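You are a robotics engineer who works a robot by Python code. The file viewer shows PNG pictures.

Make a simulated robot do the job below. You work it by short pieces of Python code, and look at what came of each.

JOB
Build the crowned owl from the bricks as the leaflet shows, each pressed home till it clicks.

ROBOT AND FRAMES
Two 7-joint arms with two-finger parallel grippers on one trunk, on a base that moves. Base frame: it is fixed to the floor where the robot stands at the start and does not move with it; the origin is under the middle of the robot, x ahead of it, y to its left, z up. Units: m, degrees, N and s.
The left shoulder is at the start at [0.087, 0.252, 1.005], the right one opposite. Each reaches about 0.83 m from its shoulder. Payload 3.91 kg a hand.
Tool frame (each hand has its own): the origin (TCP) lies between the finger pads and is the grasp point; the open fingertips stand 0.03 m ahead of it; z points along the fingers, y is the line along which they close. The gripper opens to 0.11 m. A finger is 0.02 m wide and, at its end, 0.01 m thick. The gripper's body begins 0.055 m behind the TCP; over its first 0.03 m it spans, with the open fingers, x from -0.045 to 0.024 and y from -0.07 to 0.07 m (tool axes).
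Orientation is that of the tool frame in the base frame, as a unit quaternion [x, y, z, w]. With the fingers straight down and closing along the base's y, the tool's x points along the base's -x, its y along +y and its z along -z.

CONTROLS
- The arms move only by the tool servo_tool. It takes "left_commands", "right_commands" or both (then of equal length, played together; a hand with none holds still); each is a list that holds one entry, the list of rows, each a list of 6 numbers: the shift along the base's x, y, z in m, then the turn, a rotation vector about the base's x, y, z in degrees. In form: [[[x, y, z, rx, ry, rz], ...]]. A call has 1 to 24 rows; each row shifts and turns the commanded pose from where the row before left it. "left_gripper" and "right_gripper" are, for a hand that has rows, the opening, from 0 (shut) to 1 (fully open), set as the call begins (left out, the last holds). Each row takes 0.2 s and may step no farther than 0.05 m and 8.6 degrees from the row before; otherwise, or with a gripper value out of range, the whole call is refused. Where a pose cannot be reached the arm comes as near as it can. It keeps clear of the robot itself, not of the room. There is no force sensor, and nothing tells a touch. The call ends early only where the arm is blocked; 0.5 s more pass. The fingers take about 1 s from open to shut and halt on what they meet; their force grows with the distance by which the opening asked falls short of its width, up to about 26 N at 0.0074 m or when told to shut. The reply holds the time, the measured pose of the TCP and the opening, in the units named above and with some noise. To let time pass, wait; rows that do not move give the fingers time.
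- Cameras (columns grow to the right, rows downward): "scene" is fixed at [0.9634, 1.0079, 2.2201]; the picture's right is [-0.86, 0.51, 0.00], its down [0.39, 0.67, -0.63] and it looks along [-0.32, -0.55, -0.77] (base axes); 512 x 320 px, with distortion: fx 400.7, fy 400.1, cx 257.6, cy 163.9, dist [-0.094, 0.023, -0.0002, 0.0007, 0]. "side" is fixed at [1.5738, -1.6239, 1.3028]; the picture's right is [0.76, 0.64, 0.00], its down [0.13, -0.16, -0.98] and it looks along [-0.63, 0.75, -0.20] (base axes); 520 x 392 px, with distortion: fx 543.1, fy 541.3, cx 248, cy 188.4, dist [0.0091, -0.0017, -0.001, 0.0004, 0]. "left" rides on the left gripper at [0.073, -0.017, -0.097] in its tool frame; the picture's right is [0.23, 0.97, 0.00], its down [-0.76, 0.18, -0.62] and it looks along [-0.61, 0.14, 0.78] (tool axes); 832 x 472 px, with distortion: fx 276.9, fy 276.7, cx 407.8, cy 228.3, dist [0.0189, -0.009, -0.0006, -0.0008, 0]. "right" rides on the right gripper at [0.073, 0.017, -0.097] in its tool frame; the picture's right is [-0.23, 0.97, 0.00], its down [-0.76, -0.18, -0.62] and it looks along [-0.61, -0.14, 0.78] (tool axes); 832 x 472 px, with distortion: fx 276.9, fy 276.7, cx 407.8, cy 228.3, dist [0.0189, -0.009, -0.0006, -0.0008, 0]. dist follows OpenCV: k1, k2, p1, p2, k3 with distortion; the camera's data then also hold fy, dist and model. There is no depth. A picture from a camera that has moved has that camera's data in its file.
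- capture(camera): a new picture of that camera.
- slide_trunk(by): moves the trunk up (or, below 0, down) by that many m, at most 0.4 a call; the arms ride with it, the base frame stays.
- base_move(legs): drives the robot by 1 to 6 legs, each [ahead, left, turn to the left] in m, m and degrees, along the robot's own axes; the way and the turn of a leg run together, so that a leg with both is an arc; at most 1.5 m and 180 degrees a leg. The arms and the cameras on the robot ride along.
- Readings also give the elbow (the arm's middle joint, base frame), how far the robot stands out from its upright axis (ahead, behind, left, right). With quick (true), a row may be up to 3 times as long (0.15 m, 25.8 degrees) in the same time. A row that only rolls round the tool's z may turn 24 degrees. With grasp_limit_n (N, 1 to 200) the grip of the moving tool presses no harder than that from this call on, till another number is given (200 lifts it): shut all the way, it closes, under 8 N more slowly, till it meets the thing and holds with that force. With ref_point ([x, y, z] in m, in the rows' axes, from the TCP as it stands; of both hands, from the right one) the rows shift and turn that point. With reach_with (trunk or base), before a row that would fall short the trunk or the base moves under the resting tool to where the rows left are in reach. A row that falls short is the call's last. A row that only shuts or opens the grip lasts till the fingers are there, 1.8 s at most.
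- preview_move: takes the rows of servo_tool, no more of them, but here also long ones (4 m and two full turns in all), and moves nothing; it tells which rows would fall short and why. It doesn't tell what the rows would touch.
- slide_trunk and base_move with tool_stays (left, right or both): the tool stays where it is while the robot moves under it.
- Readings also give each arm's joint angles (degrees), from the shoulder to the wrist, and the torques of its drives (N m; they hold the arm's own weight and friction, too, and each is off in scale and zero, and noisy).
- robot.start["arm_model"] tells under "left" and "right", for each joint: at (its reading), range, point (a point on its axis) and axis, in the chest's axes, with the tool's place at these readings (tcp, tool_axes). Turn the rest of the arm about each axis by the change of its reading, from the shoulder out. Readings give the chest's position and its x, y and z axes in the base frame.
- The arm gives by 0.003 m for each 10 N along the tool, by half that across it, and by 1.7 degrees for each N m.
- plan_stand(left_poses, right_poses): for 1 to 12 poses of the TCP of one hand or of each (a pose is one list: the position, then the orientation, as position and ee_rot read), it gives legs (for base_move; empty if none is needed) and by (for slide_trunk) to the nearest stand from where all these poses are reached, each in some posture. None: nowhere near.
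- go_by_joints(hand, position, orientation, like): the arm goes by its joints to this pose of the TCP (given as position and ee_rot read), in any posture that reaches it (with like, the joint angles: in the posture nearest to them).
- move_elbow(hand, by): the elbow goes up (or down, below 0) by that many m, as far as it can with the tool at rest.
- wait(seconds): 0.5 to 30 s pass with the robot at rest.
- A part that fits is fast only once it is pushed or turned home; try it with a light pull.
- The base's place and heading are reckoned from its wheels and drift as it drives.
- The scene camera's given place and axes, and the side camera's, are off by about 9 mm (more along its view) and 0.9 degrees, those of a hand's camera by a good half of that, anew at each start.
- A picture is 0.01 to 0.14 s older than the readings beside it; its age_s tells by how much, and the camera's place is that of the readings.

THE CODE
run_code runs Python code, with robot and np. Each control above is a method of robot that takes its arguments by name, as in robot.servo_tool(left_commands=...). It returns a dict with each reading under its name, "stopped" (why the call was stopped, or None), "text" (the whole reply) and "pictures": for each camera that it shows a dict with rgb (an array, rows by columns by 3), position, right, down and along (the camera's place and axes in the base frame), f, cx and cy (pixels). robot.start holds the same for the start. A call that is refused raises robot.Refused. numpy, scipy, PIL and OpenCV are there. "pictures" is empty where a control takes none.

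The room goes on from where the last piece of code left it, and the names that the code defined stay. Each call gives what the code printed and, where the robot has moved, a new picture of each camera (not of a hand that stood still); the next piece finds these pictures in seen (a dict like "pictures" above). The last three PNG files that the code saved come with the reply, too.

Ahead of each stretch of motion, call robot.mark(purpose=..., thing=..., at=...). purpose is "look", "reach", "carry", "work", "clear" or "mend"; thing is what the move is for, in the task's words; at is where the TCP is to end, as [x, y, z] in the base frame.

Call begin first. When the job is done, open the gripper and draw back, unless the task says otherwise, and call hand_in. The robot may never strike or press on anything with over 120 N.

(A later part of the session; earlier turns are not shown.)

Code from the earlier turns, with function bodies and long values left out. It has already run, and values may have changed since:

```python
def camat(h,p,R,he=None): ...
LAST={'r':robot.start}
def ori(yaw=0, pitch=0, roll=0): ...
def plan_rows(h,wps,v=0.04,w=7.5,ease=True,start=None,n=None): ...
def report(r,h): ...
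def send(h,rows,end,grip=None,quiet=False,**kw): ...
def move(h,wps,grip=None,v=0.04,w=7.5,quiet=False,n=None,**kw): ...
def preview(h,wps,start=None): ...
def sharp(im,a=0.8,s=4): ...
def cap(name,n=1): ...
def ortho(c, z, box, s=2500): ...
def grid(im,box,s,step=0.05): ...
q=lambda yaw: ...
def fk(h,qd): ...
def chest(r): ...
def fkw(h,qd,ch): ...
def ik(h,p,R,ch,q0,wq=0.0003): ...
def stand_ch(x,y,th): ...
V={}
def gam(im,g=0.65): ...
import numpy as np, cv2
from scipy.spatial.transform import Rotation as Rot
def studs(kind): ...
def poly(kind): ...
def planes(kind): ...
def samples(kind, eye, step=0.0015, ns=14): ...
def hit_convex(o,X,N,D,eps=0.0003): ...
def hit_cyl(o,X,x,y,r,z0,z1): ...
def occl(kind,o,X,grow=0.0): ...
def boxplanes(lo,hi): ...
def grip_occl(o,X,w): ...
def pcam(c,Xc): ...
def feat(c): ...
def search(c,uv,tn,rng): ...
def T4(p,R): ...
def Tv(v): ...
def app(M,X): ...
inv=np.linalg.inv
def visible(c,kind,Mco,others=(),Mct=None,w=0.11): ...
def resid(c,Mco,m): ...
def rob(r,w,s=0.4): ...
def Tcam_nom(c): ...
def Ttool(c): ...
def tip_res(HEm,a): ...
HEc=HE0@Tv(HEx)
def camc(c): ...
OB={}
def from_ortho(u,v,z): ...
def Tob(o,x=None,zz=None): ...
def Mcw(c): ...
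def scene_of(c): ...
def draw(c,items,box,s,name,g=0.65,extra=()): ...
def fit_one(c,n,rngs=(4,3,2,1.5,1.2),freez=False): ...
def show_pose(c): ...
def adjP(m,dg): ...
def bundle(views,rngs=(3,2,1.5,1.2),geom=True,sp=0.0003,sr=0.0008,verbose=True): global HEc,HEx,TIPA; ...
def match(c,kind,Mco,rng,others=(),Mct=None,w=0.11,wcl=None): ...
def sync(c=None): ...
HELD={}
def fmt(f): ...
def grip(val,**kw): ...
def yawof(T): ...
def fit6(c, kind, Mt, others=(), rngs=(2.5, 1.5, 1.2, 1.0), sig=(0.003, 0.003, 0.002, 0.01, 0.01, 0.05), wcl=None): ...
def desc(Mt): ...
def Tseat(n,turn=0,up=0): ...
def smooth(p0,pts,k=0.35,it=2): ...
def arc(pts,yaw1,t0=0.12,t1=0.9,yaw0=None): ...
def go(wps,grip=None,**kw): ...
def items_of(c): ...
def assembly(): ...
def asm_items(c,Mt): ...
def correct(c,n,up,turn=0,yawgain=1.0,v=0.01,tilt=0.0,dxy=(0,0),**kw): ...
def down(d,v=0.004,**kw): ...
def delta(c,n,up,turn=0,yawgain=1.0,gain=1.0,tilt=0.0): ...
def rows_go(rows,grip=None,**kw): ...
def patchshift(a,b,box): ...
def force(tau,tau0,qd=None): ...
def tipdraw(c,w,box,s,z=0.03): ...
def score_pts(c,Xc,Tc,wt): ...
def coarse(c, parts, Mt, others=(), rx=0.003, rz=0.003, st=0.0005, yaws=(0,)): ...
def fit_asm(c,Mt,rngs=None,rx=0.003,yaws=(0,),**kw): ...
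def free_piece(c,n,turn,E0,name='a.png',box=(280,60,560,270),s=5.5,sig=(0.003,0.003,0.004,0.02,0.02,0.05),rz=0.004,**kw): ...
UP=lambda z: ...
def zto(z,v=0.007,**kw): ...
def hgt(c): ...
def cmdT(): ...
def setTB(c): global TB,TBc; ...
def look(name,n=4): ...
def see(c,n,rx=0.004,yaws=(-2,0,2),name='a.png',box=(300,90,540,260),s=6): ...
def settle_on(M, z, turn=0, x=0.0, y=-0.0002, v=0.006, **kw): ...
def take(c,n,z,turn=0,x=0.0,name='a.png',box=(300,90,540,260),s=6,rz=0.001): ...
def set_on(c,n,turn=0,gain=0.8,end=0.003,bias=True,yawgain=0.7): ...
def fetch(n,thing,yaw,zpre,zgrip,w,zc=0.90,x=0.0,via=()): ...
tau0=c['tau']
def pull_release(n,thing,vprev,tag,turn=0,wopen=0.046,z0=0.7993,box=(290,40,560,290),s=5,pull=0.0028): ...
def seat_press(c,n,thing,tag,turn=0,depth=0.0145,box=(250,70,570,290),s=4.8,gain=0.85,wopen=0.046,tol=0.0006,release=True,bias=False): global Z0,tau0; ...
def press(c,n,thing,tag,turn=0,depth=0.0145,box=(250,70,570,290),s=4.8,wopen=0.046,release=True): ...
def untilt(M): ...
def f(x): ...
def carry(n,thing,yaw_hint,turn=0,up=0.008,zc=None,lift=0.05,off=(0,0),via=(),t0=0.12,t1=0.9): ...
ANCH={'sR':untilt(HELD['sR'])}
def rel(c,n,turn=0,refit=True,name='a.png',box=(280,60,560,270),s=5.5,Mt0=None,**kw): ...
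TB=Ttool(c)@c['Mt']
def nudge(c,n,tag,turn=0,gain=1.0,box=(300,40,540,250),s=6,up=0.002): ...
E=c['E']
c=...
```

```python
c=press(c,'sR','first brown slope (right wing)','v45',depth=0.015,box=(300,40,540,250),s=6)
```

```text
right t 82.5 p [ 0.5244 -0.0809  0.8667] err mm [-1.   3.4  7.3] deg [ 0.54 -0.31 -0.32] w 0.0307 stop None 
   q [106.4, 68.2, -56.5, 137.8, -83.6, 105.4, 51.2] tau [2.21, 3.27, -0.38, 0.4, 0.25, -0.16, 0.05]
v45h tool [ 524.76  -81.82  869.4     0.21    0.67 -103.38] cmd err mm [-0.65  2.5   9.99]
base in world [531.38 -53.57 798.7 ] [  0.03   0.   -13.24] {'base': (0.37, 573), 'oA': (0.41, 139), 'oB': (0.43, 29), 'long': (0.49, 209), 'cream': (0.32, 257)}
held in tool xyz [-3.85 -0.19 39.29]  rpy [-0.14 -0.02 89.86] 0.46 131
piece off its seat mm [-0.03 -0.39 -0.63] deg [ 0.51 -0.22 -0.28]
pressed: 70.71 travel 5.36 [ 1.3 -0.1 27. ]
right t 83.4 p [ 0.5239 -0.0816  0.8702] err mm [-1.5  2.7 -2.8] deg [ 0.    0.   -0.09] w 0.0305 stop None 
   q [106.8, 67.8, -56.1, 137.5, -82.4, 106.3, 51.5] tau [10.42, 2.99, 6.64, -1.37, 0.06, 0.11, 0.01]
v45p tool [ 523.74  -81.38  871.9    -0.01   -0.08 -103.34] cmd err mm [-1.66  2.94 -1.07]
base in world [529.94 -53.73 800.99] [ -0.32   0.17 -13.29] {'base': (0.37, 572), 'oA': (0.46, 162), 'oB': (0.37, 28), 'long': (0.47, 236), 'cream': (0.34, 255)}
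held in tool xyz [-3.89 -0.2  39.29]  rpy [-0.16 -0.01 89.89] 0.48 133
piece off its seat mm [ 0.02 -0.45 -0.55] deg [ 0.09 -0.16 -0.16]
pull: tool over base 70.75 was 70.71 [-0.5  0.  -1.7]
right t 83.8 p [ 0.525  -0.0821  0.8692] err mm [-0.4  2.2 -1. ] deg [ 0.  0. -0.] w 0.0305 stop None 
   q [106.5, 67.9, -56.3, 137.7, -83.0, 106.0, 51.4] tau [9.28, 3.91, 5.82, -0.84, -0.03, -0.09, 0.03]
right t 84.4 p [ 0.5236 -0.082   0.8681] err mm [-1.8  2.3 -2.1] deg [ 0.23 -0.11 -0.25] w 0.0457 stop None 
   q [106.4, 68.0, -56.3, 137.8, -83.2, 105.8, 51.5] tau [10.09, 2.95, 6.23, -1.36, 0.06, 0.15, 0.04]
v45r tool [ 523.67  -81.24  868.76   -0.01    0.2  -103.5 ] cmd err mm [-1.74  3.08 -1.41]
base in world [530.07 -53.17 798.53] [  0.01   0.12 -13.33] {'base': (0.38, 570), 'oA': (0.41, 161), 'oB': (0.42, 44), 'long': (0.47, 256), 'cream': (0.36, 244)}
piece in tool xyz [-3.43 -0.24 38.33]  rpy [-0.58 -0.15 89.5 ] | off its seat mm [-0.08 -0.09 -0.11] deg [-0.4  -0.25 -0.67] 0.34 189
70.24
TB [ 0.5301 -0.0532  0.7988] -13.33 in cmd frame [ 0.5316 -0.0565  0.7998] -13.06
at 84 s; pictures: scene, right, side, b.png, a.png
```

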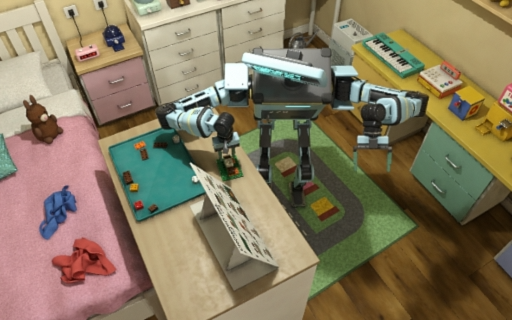

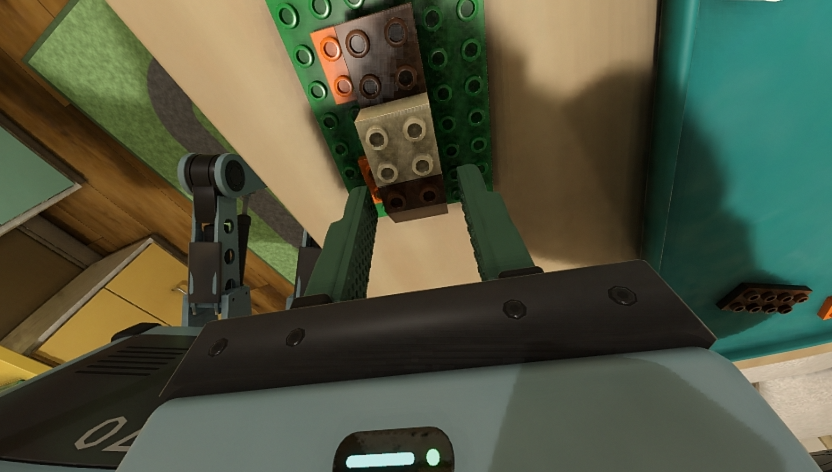

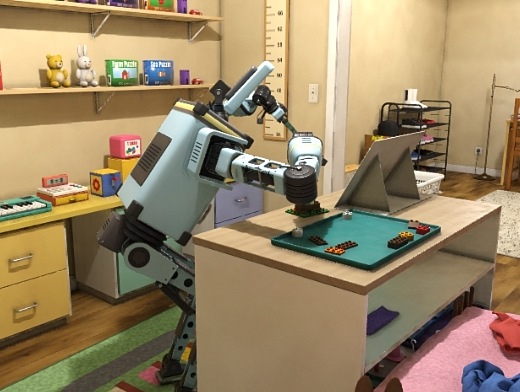

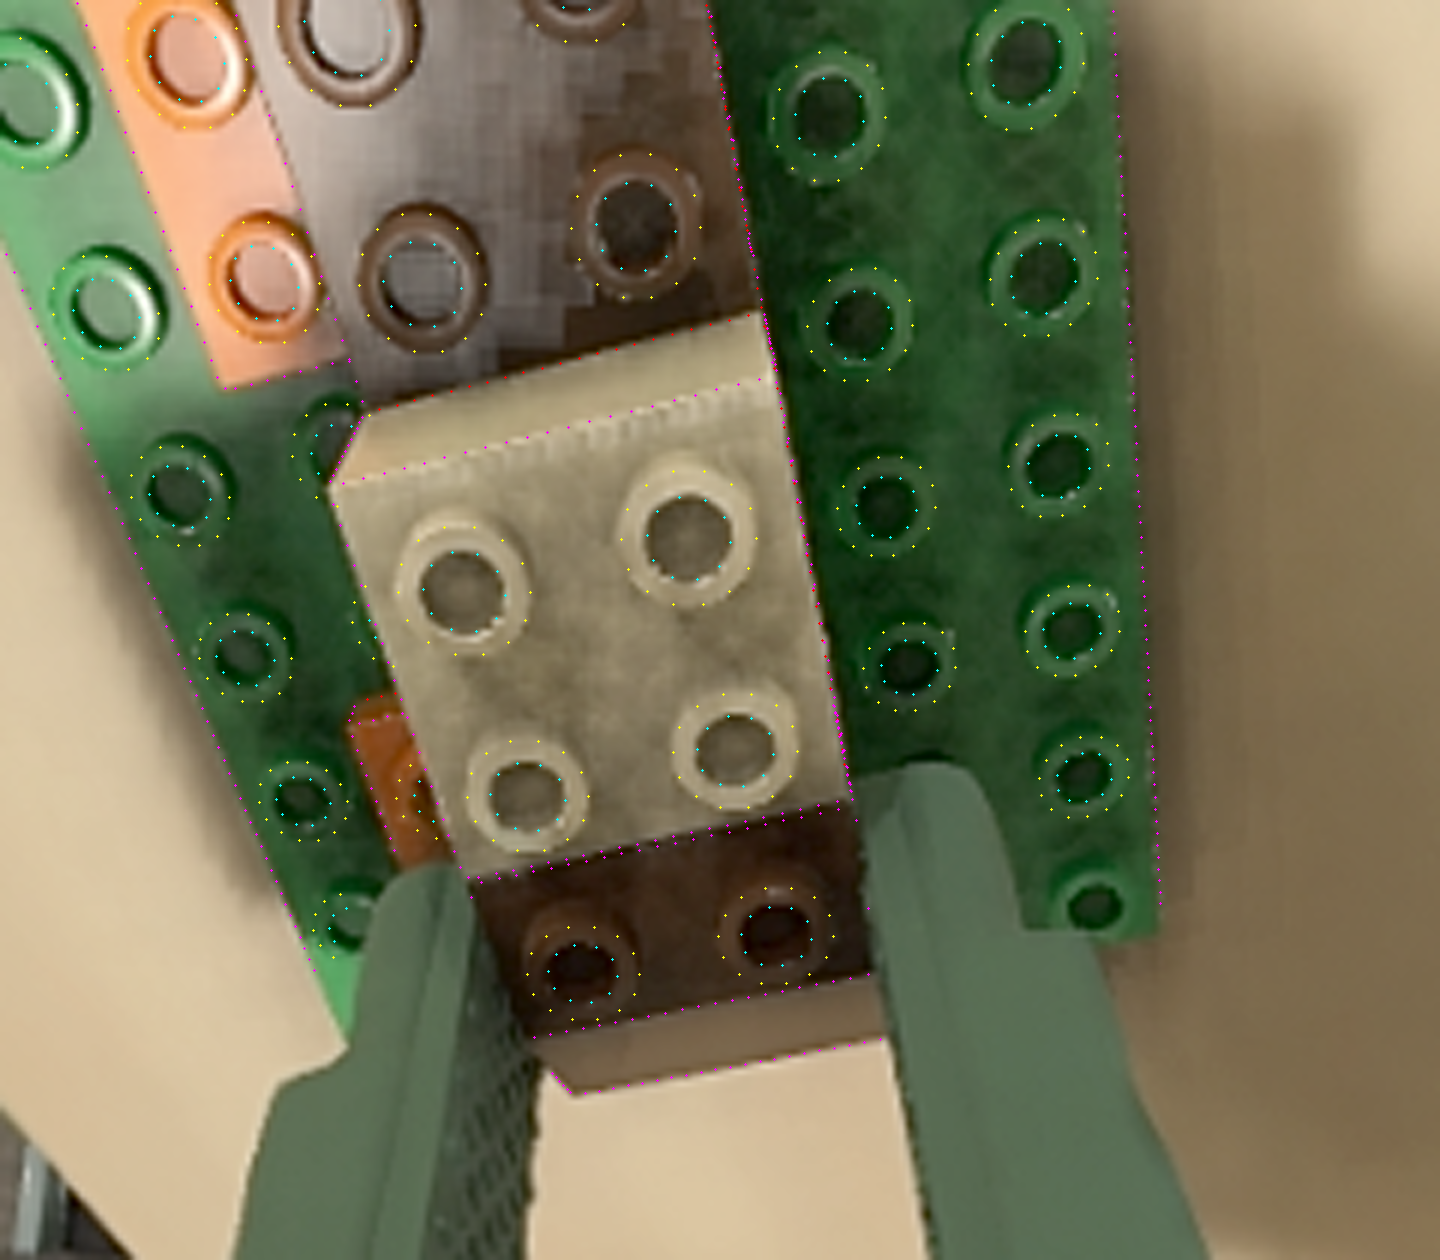

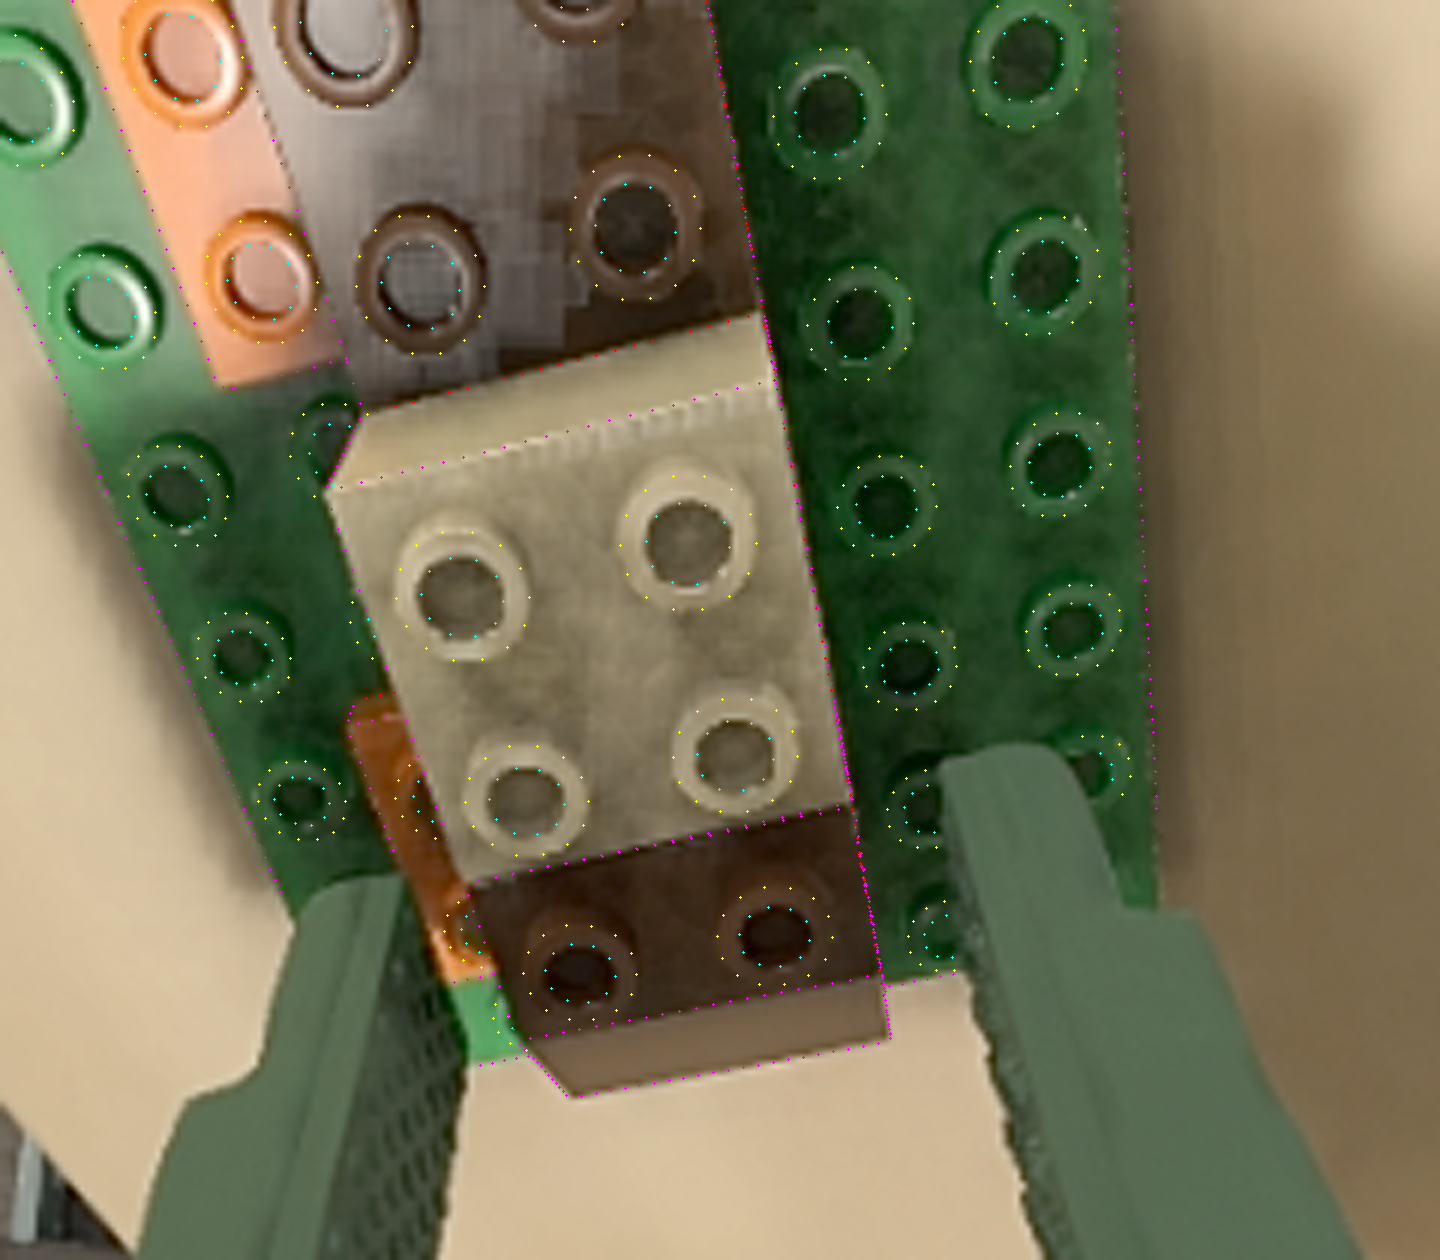

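```python
OB['sL']['x'][:2]+=[0.001,-0.002]
r=fetch('sL','second brown slope (left wing)',np.degrees(OB['sL']['x'][2])-90,0.862,0.843,0.046,zc=0.92,via=[[0.80,-0.11,0.915]])
if r:
    print(r['right_elbow'])
    c=look('v46'); M=see(c,'sL',rx=0.006,box=(260,70,560,290),s=5)
```

```text
right t 87.7 p [ 0.9084 -0.0199  0.86  ] err mm [-1.   2.4 -2. ] deg [ 0.23  0.12 -0.15] w 0.0457 stop None 
   q [121.3, 47.4, -62.4, 34.4, -112.0, 101.1, -63.2] tau [17.28, 2.17, 3.93, 2.49, 0.03, -0.05, 0.05]
[0.6707, -0.2106, 1.003]
v46 tool [907.93 -18.75 861.28  -0.18   0.22 -73.06] cmd err mm [-1.47  3.54 -0.72]
sL in tool xyz [-2.2   2.34 55.46]  rpy [-0.21 -0.18 89.94] 0.33 201 | world [910.6 -20.  805.8] 16.88
at 88 s; pictures: scene, right, side, a.png
```

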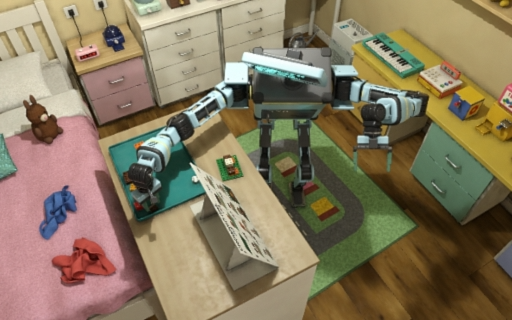

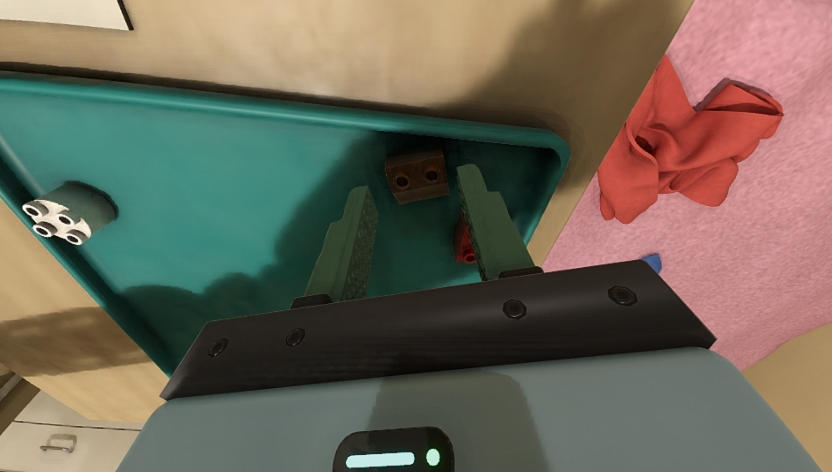

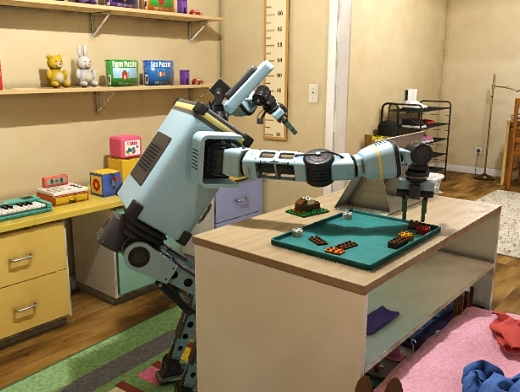

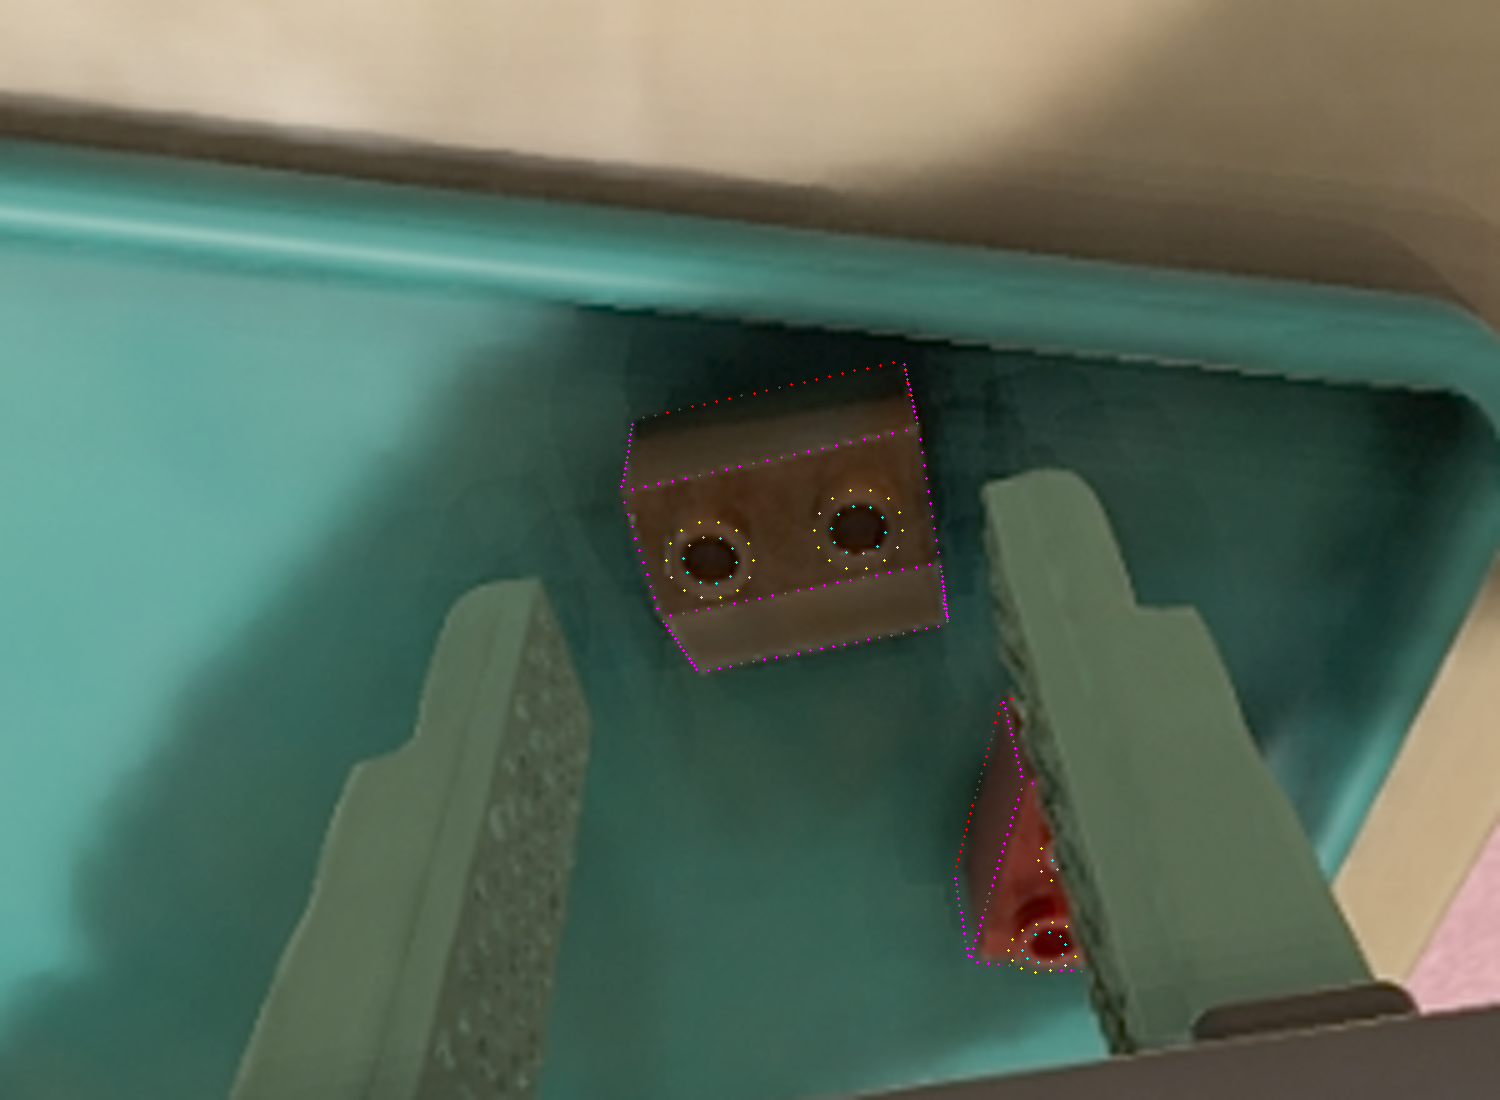

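```python
r=settle_on(M,0.039,turn=90,x=-0.0015)
r=grip(0)
c=look('v47'); take(c,'sL',0.039,turn=90,x=-0.0015,name='b.png')
if 0.029<c['w']<0.033:
    TBc=V['v35r']['cmd']@V['v35r']['Mt']; TBc=T4([TBc[0,3]-0.001,TBc[1,3]-0.0015,0.7993],Rot.from_euler('z',-13.2,degrees=True).as_matrix())
    r=carry('sL','second brown slope (left wing)',77,up=0.010,off=(0,0.004),lift=0.06,via=[[0.78,-0.09,0.912]],zc=0.918,t0=0.1,t1=0.86)
    if r:
        print(r['right_elbow'])
        c=look('v48'); Mt=rel(c,'sL',box=(270,0,590,280),s=4.5,rx=0.005); print(hgt(c))
```

```text
step [  2.63   0.07 -16.46] 0.04
right t 88.8 p [ 0.911  -0.0189  0.8431] err mm [-1.   3.3 -2.4] deg [ 0.23  0.12 -0.19] w 0.0457 stop None 
   q [119.7, 47.2, -62.4, 33.7, -111.7, 99.3, -63.6] tau [17.55, 1.82, 3.83, 2.19, -0.03, 0.01, 0.01]
right t 89.6 p [ 0.911  -0.019   0.8431] err mm [-1.   3.2 -2.4] deg [ 0.23  0.12 -0.19] w 0.0303 stop None 
   q [119.7, 47.2, -62.4, 33.7, -111.7, 99.3, -63.6] tau [17.96, 1.93, 4.11, 1.93, 0.02, 0.05, 0.0]
v47 tool [911.86 -19.41 844.55  -0.06   0.21 -73.12] cmd err mm [-0.18  2.82 -0.99]
held sL in tool xyz [-2.31 -0.29 40.1 ]  rpy [-0.02  0.   89.52] 0.32 158
to [ 0.5395 -0.0218  0.8814] 77.28 over 0.918
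right t 94.9 p [ 0.5376 -0.0197  0.8794] err mm [-1.9  2.1 -2. ] deg [0.18 0.14 0.06] w 0.0303 stop None 
   q [119.5, 60.1, -69.7, 125.2, -83.7, 103.8, -132.5] tau [12.45, 1.76, 7.23, -0.96, 0.07, 0.05, -0.02]
[0.6868, -0.2798, 0.9927]
v48 tool [538.76 -21.5  881.07   0.11  -0.01  77.31] cmd err mm [-0.74  0.31 -0.33]
base in world [531.86 -53.8  799.25] [ -0.17   0.06 -13.22] {'base': (0.4, 541), 'oA': (0.27, 79), 'oB': (0.55, 64), 'long': (0.34, 49), 'cream': (0.29, 225), 'sR': (0.52, 177)}
held in tool xyz [-2.18 -0.17 40.1 ]  rpy [ 0.02 -0.01 89.77] 0.42 145
piece off its seat mm [ 0.65 -3.08  9.83] deg [-0.16 -0.07  0.31]
81.92
at 95 s; pictures: scene, right, side, b.png, a.png
```

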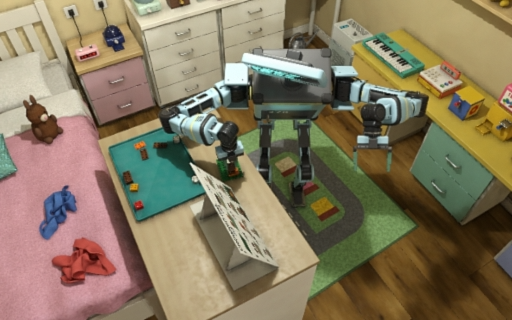

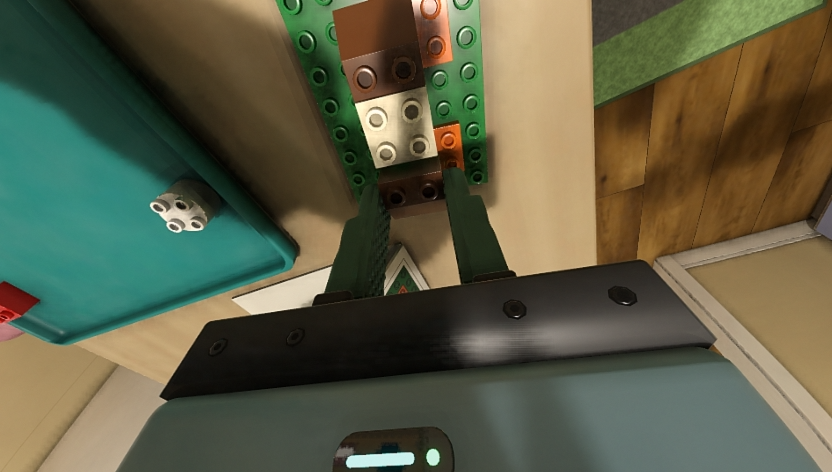

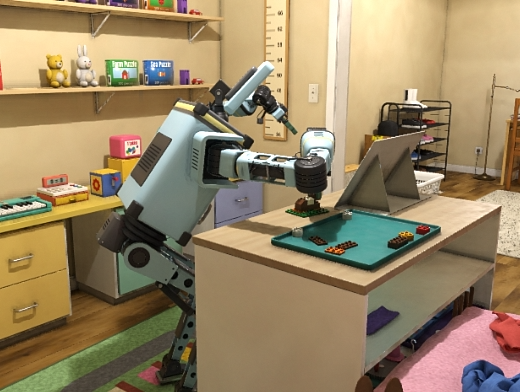

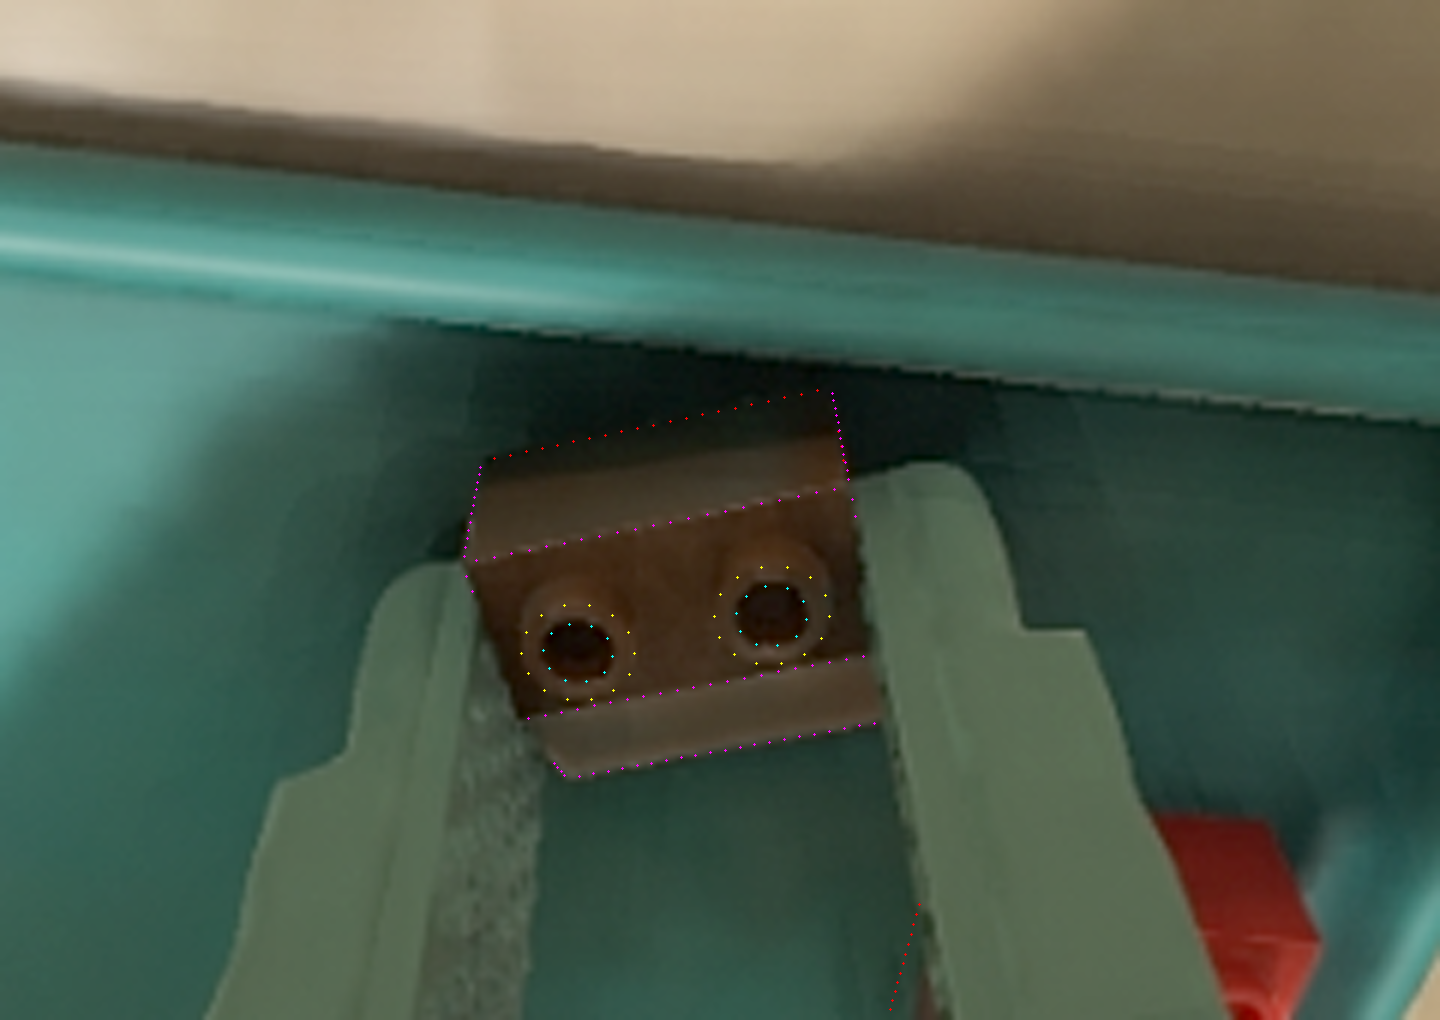

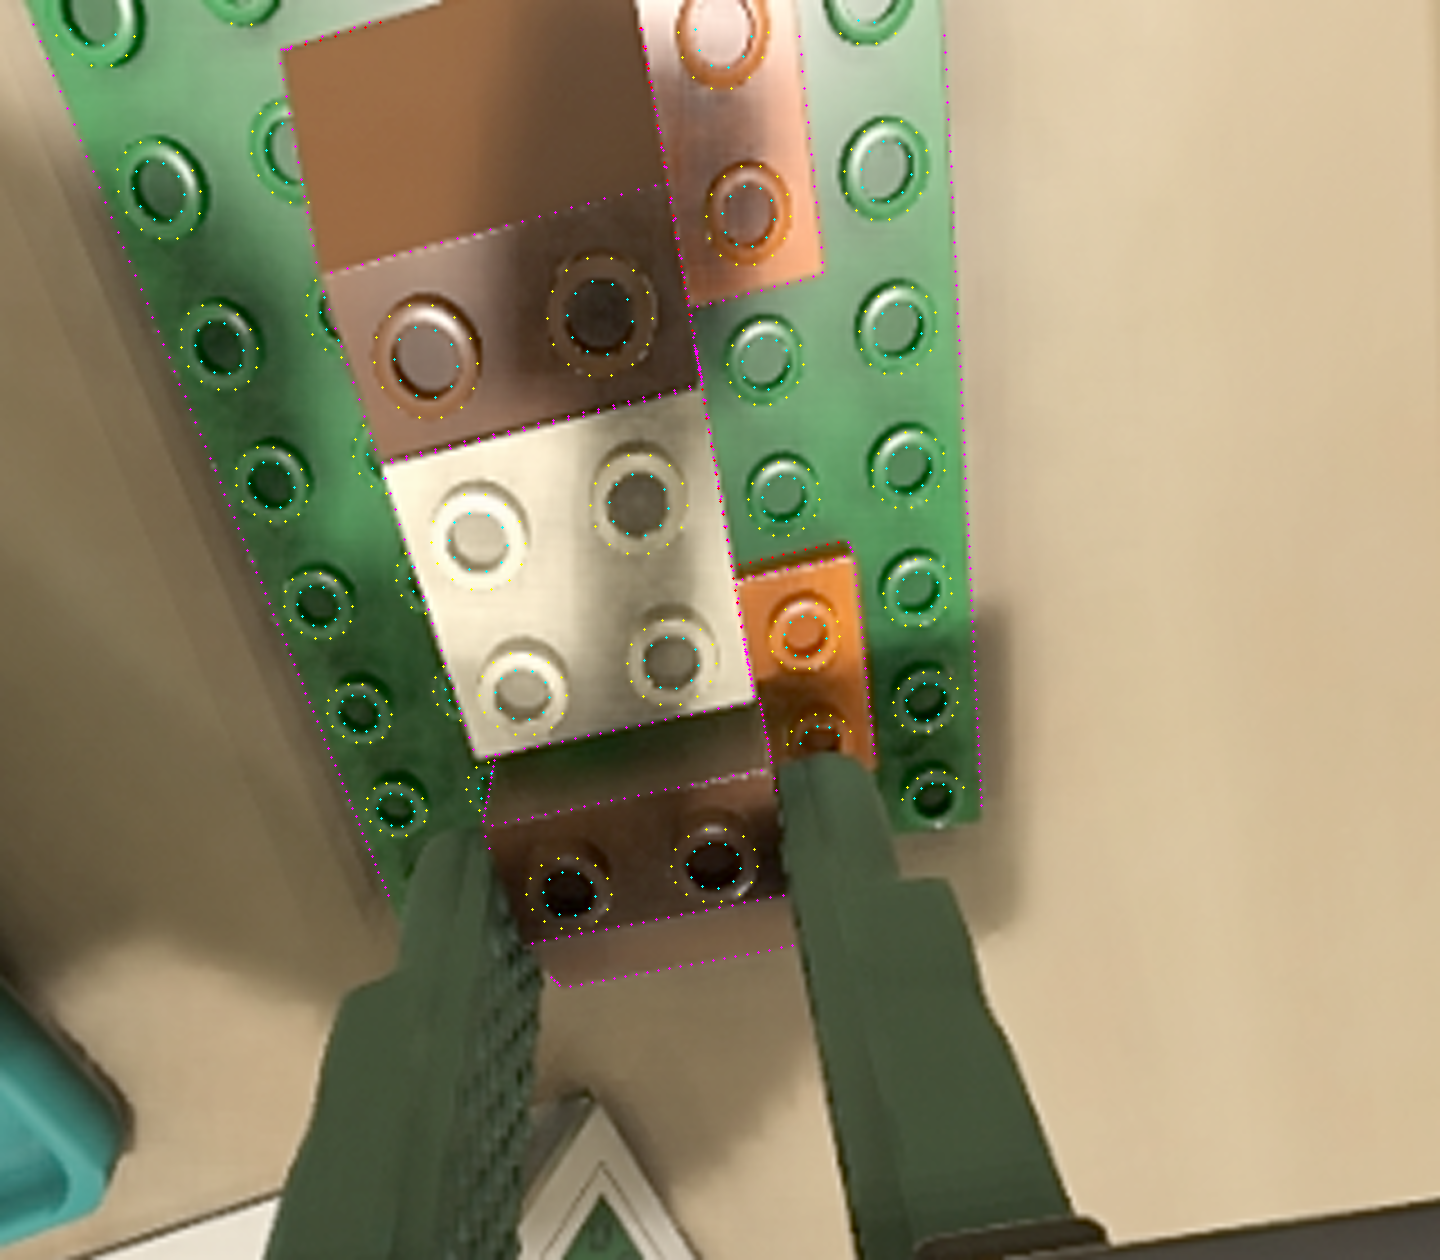

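```python
ANCH['sL'][:3,3]+=[0.0004,0.0001,-0.0007]; Mt=rel(c,'sL',name=None,rx=0.005); TB=Ttool(c)@Mt
c=seat_press(c,'sL','second brown slope (left wing)','v49',box=(300,40,540,250),s=6,gain=0.95,depth=0.0155,tol=0.0007)
```

```text
base in world [531.86 -53.8  799.26] [ -0.17   0.06 -13.22] {'base': (0.4, 541), 'oA': (0.27, 79), 'oB': (0.55, 64), 'long': (0.34, 49), 'cream': (0.29, 225), 'sR': (0.52, 177)}
held in tool xyz [-1.72 -0.05 39.42]  rpy [ 0.03 -0.04 89.8 ] 0.42 146
piece off its seat mm [ 0.77 -2.62 10.5 ] deg [-0.15 -0.09  0.34]
shift [ 0.13 -2.61 -5.  ] [-0.   -0.   -0.24]
right t 95.6 p [ 0.5396 -0.0224  0.8745] err mm [-0.   2.   0.1] deg [0.09 0.07 0.2 ] w 0.0303 stop None 
   q [118.7, 60.8, -69.9, 125.8, -84.4, 103.2, -132.6] tau [11.92, 1.85, 7.09, -0.76, 0.07, 0.04, -0.04]
v49s tool [540.42 -22.72 875.41   0.08  -0.03  77.23] cmd err mm [0.8  1.69 1.01]
base in world [532.71 -52.63 799.33] [ -0.24   0.07 -13.27] {'base': (0.4, 527), 'oA': (0.29, 69), 'oB': (0.54, 68), 'long': (0.39, 21), 'cream': (0.27, 195), 'sR': (0.5, 170)}
held in tool xyz [-1.7  -0.08 39.42]  rpy [ 0.01 -0.03 89.79] 0.31 125
piece off its seat mm [-0.62 -0.45  4.8 ] deg [-0.26 -0.04  0.29]
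set: 76.21 [0.2 0.1 1. ]
NOT LINED UP
at 96 s; pictures: scene, right, side, a.png
```

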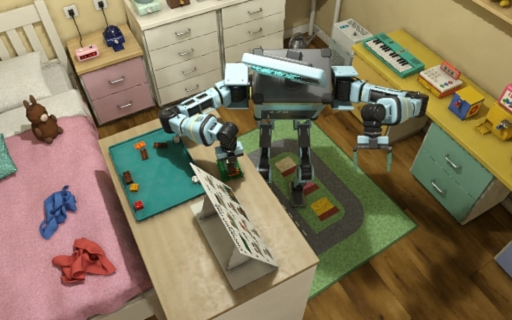

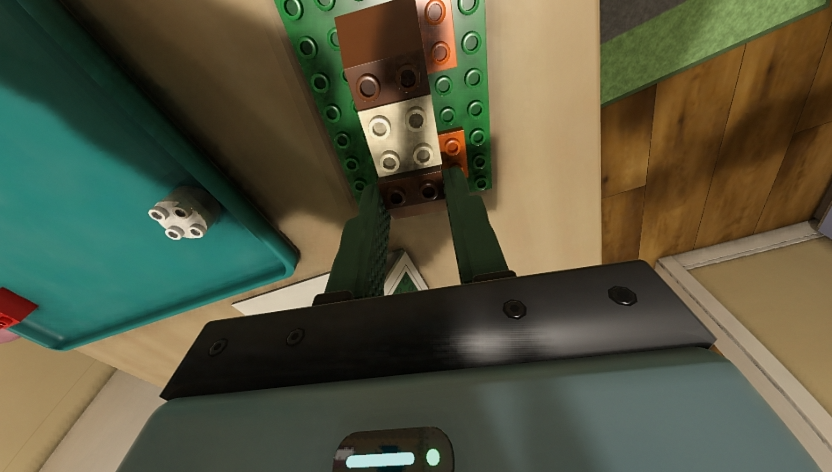

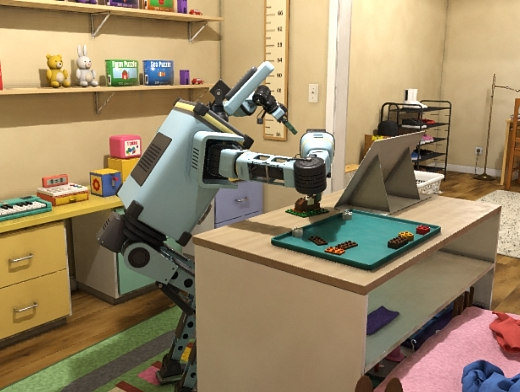

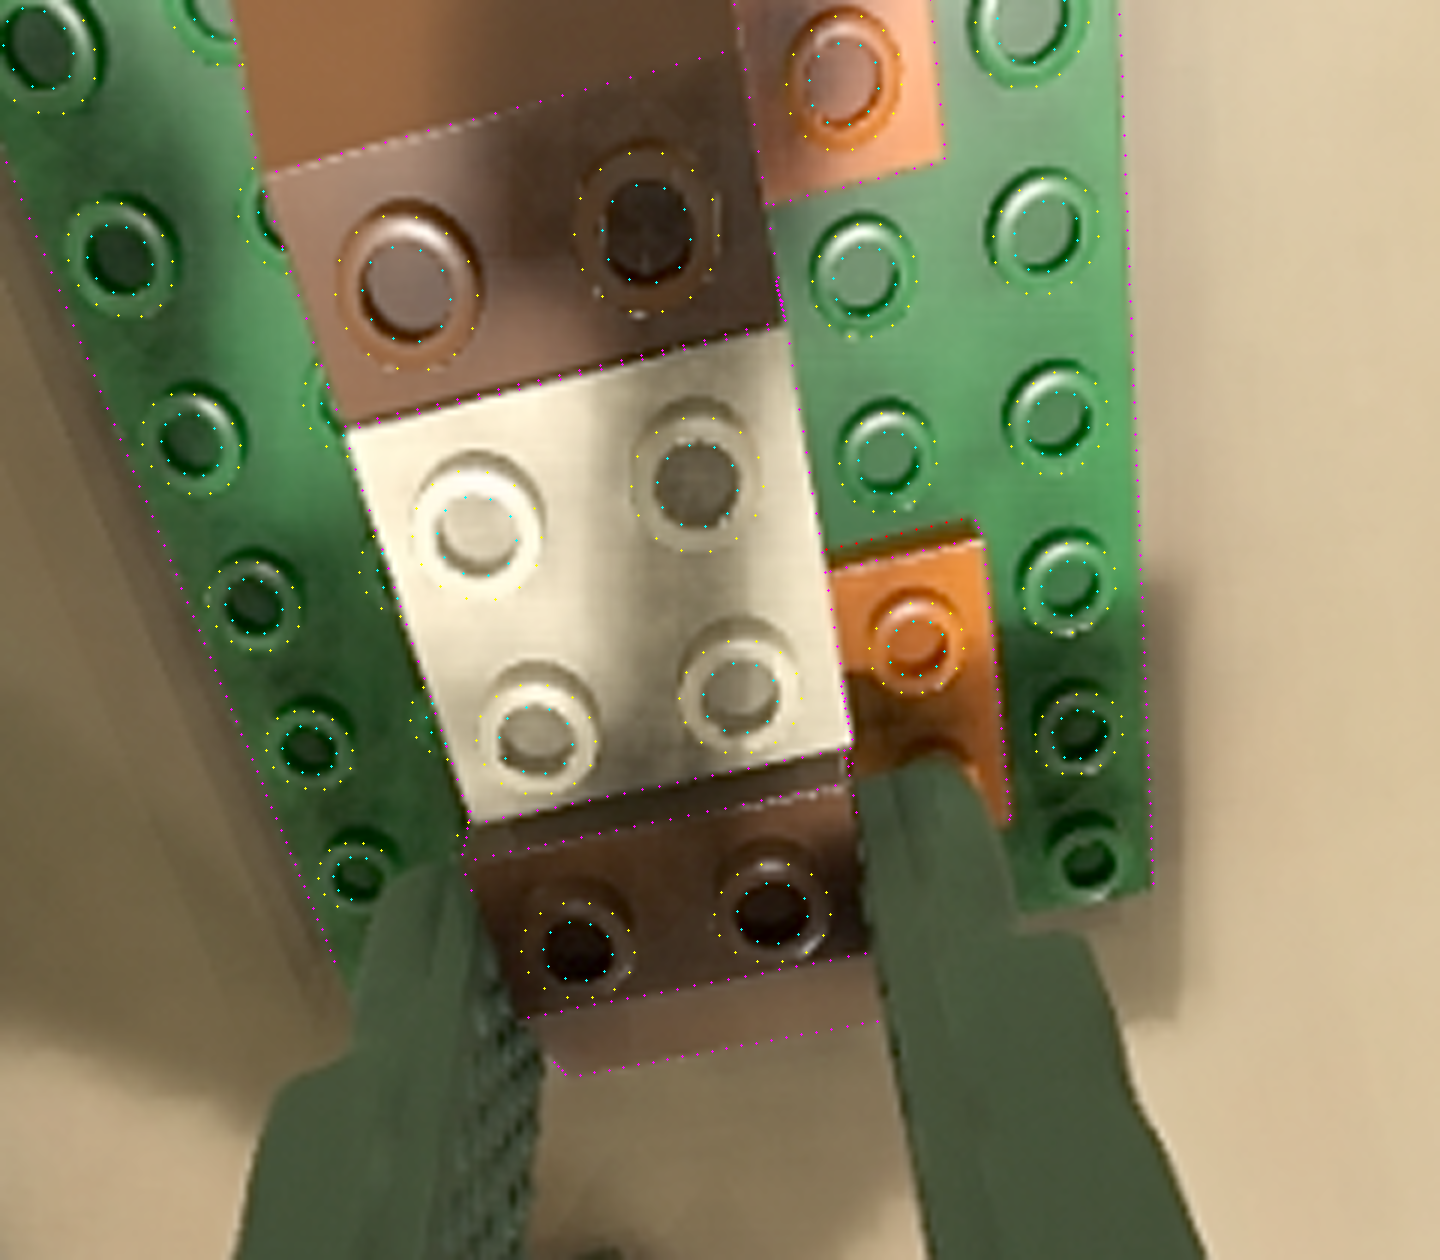

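```python
c=nudge(c,'sL','v50',gain=0.75,up=0.001)
E=c['E']
if np.hypot(E[0,3],E[1,3])<0.00065: c=press(c,'sL','second brown slope (left wing)','v51',depth=0.0155,box=(300,40,540,250),s=6)
```

```text
[-0.5391 -0.2329]
right t 96.6 p [ 0.5379 -0.0223  0.8737] err mm [-1.2  2.3 -0.7] deg [ 0.18  0.14 -0.19] w 0.0303 stop None 
   q [118.6, 60.7, -69.9, 125.9, -84.4, 103.2, -131.9] tau [11.89, 2.0, 6.95, -0.69, -0.01, 0.0, 0.02]
v50 tool [538.86 -24.13 874.38   0.19   0.05  76.67] cmd err mm [-0.23  0.52 -0.02]
base in world [532.08 -54.11 798.51] [ -0.29   0.19 -13.3 ] {'base': (0.42, 523), 'oA': (0.25, 67), 'oB': (0.5, 71), 'long': (0.26, 110), 'cream': (0.25, 222), 'sR': (0.47, 197)}
held in tool xyz [-1.71 -0.29 39.42]  rpy [ 0.    0.02 89.77] 0.33 133
piece off its seat mm [ 0.26 -0.22  4.62] deg [-0.25  0.02 -0.25]
set: 76.03 [ 0.1 -0.2  1.5]
right t 98.1 p [ 0.5381 -0.0228  0.8691] err mm [-1.   1.8 10.2] deg [ 0.46 -0.22 -0.26] w 0.0309 stop None 
   q [117.7, 60.9, -69.9, 126.2, -85.6, 102.6, -132.0] tau [3.58, 1.28, -0.06, -0.11, -0.05, -0.59, -0.01]
v51h tool [538.36 -25.03 870.06  -0.15  -0.56  76.59] cmd err mm [-0.73 -0.38 11.15]
base in world [531.66 -54.36 799.05] [ -0.3    0.09 -13.43] {'base': (0.42, 499), 'oA': (0.29, 66), 'oB': (0.4, 100), 'long': (0.36, 173), 'cream': (0.27, 225), 'sR': (0.48, 196)}
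held in tool xyz [-2.14 -0.4  39.38]  rpy [ 0.03 -0.04 89.12] 0.45 158
piece off its seat mm [-0.16 -0.45 -0.18] deg [-0.83  0.19 -0.86]
pressed: 71.16 travel 4.87 [ 1.4 -2.6 26.8]
right t 99.2 p [ 0.5386 -0.0238  0.8725] err mm [-0.5  0.8 -1. ] deg [ 0.25  0.05 -0.19] w 0.0307 stop None 
   q [118.0, 60.7, -69.5, 126.1, -84.8, 103.2, -131.9] tau [12.59, 1.15, 7.17, -0.59, 0.08, 0.12, 0.05]
v51p tool [538.31 -23.78 873.67   0.04   0.02  76.6 ] cmd err mm [-0.78  0.86  0.22]
base in world [531.3  -53.54 802.94] [ -0.51   0.18 -13.41] {'base': (0.4, 503), 'oA': (0.24, 66), 'oB': (0.48, 71), 'long': (0.29, 123), 'cream': (0.28, 223), 'sR': (0.49, 194)}
held in tool xyz [-2.18 -0.46 39.37]  rpy [ 0.06 -0.05 88.91] 0.45 158
piece off its seat mm [-0.25 -0.46 -0.35] deg [-0.44  0.09 -1.09]
pull: tool over base 71.0 was 71.16 [ 0.3  0.4 -0.2]
right t 99.7 p [ 0.5378 -0.0224  0.8696] err mm [-1.3  2.2 -1.1] deg [ 0.25  0.05 -0.19] w 0.0307 stop None 
   q [117.7, 60.8, -69.6, 126.1, -85.1, 103.0, -132.0] tau [11.95, 1.89, 6.95, -0.56, -0.03, 0.01, 0.0]
right t 100.4 p [ 0.5378 -0.0223  0.8694] err mm [-1.3  2.3 -1.3] deg [ 0.25  0.05 -0.19] w 0.0456 stop None 
   q [117.6, 60.9, -70.6, 126.1, -85.6, 102.2, -132.2] tau [12.58, 1.96, 7.31, -0.82, 0.12, 0.17, 0.04]
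v51r tool [539.26 -23.79 870.59   0.11  -0.09  76.75] cmd err mm [ 0.17  0.86 -0.07]
base in world [532.71 -53.49 799.11] [ -0.23   0.15 -13.29] {'base': (0.41, 503), 'oA': (0.33, 77), 'oB': (0.51, 72), 'long': (0.31, 108), 'cream': (0.29, 192), 'sR': (0.49, 198)}
piece in tool xyz [-0.38 -0.33 37.57]  rpy [ 0.27 -0.18 90.39] | off its seat mm [0.28 1.28 2.03] deg [-0.05 -0.14  0.42] 0.39 189
71.6
TB [ 0.5327 -0.0535  0.7988] -13.29 in cmd frame [ 0.5327 -0.0545  0.7992] -13.17
at 100 s; pictures: scene, right, side, b.png, a.png
```

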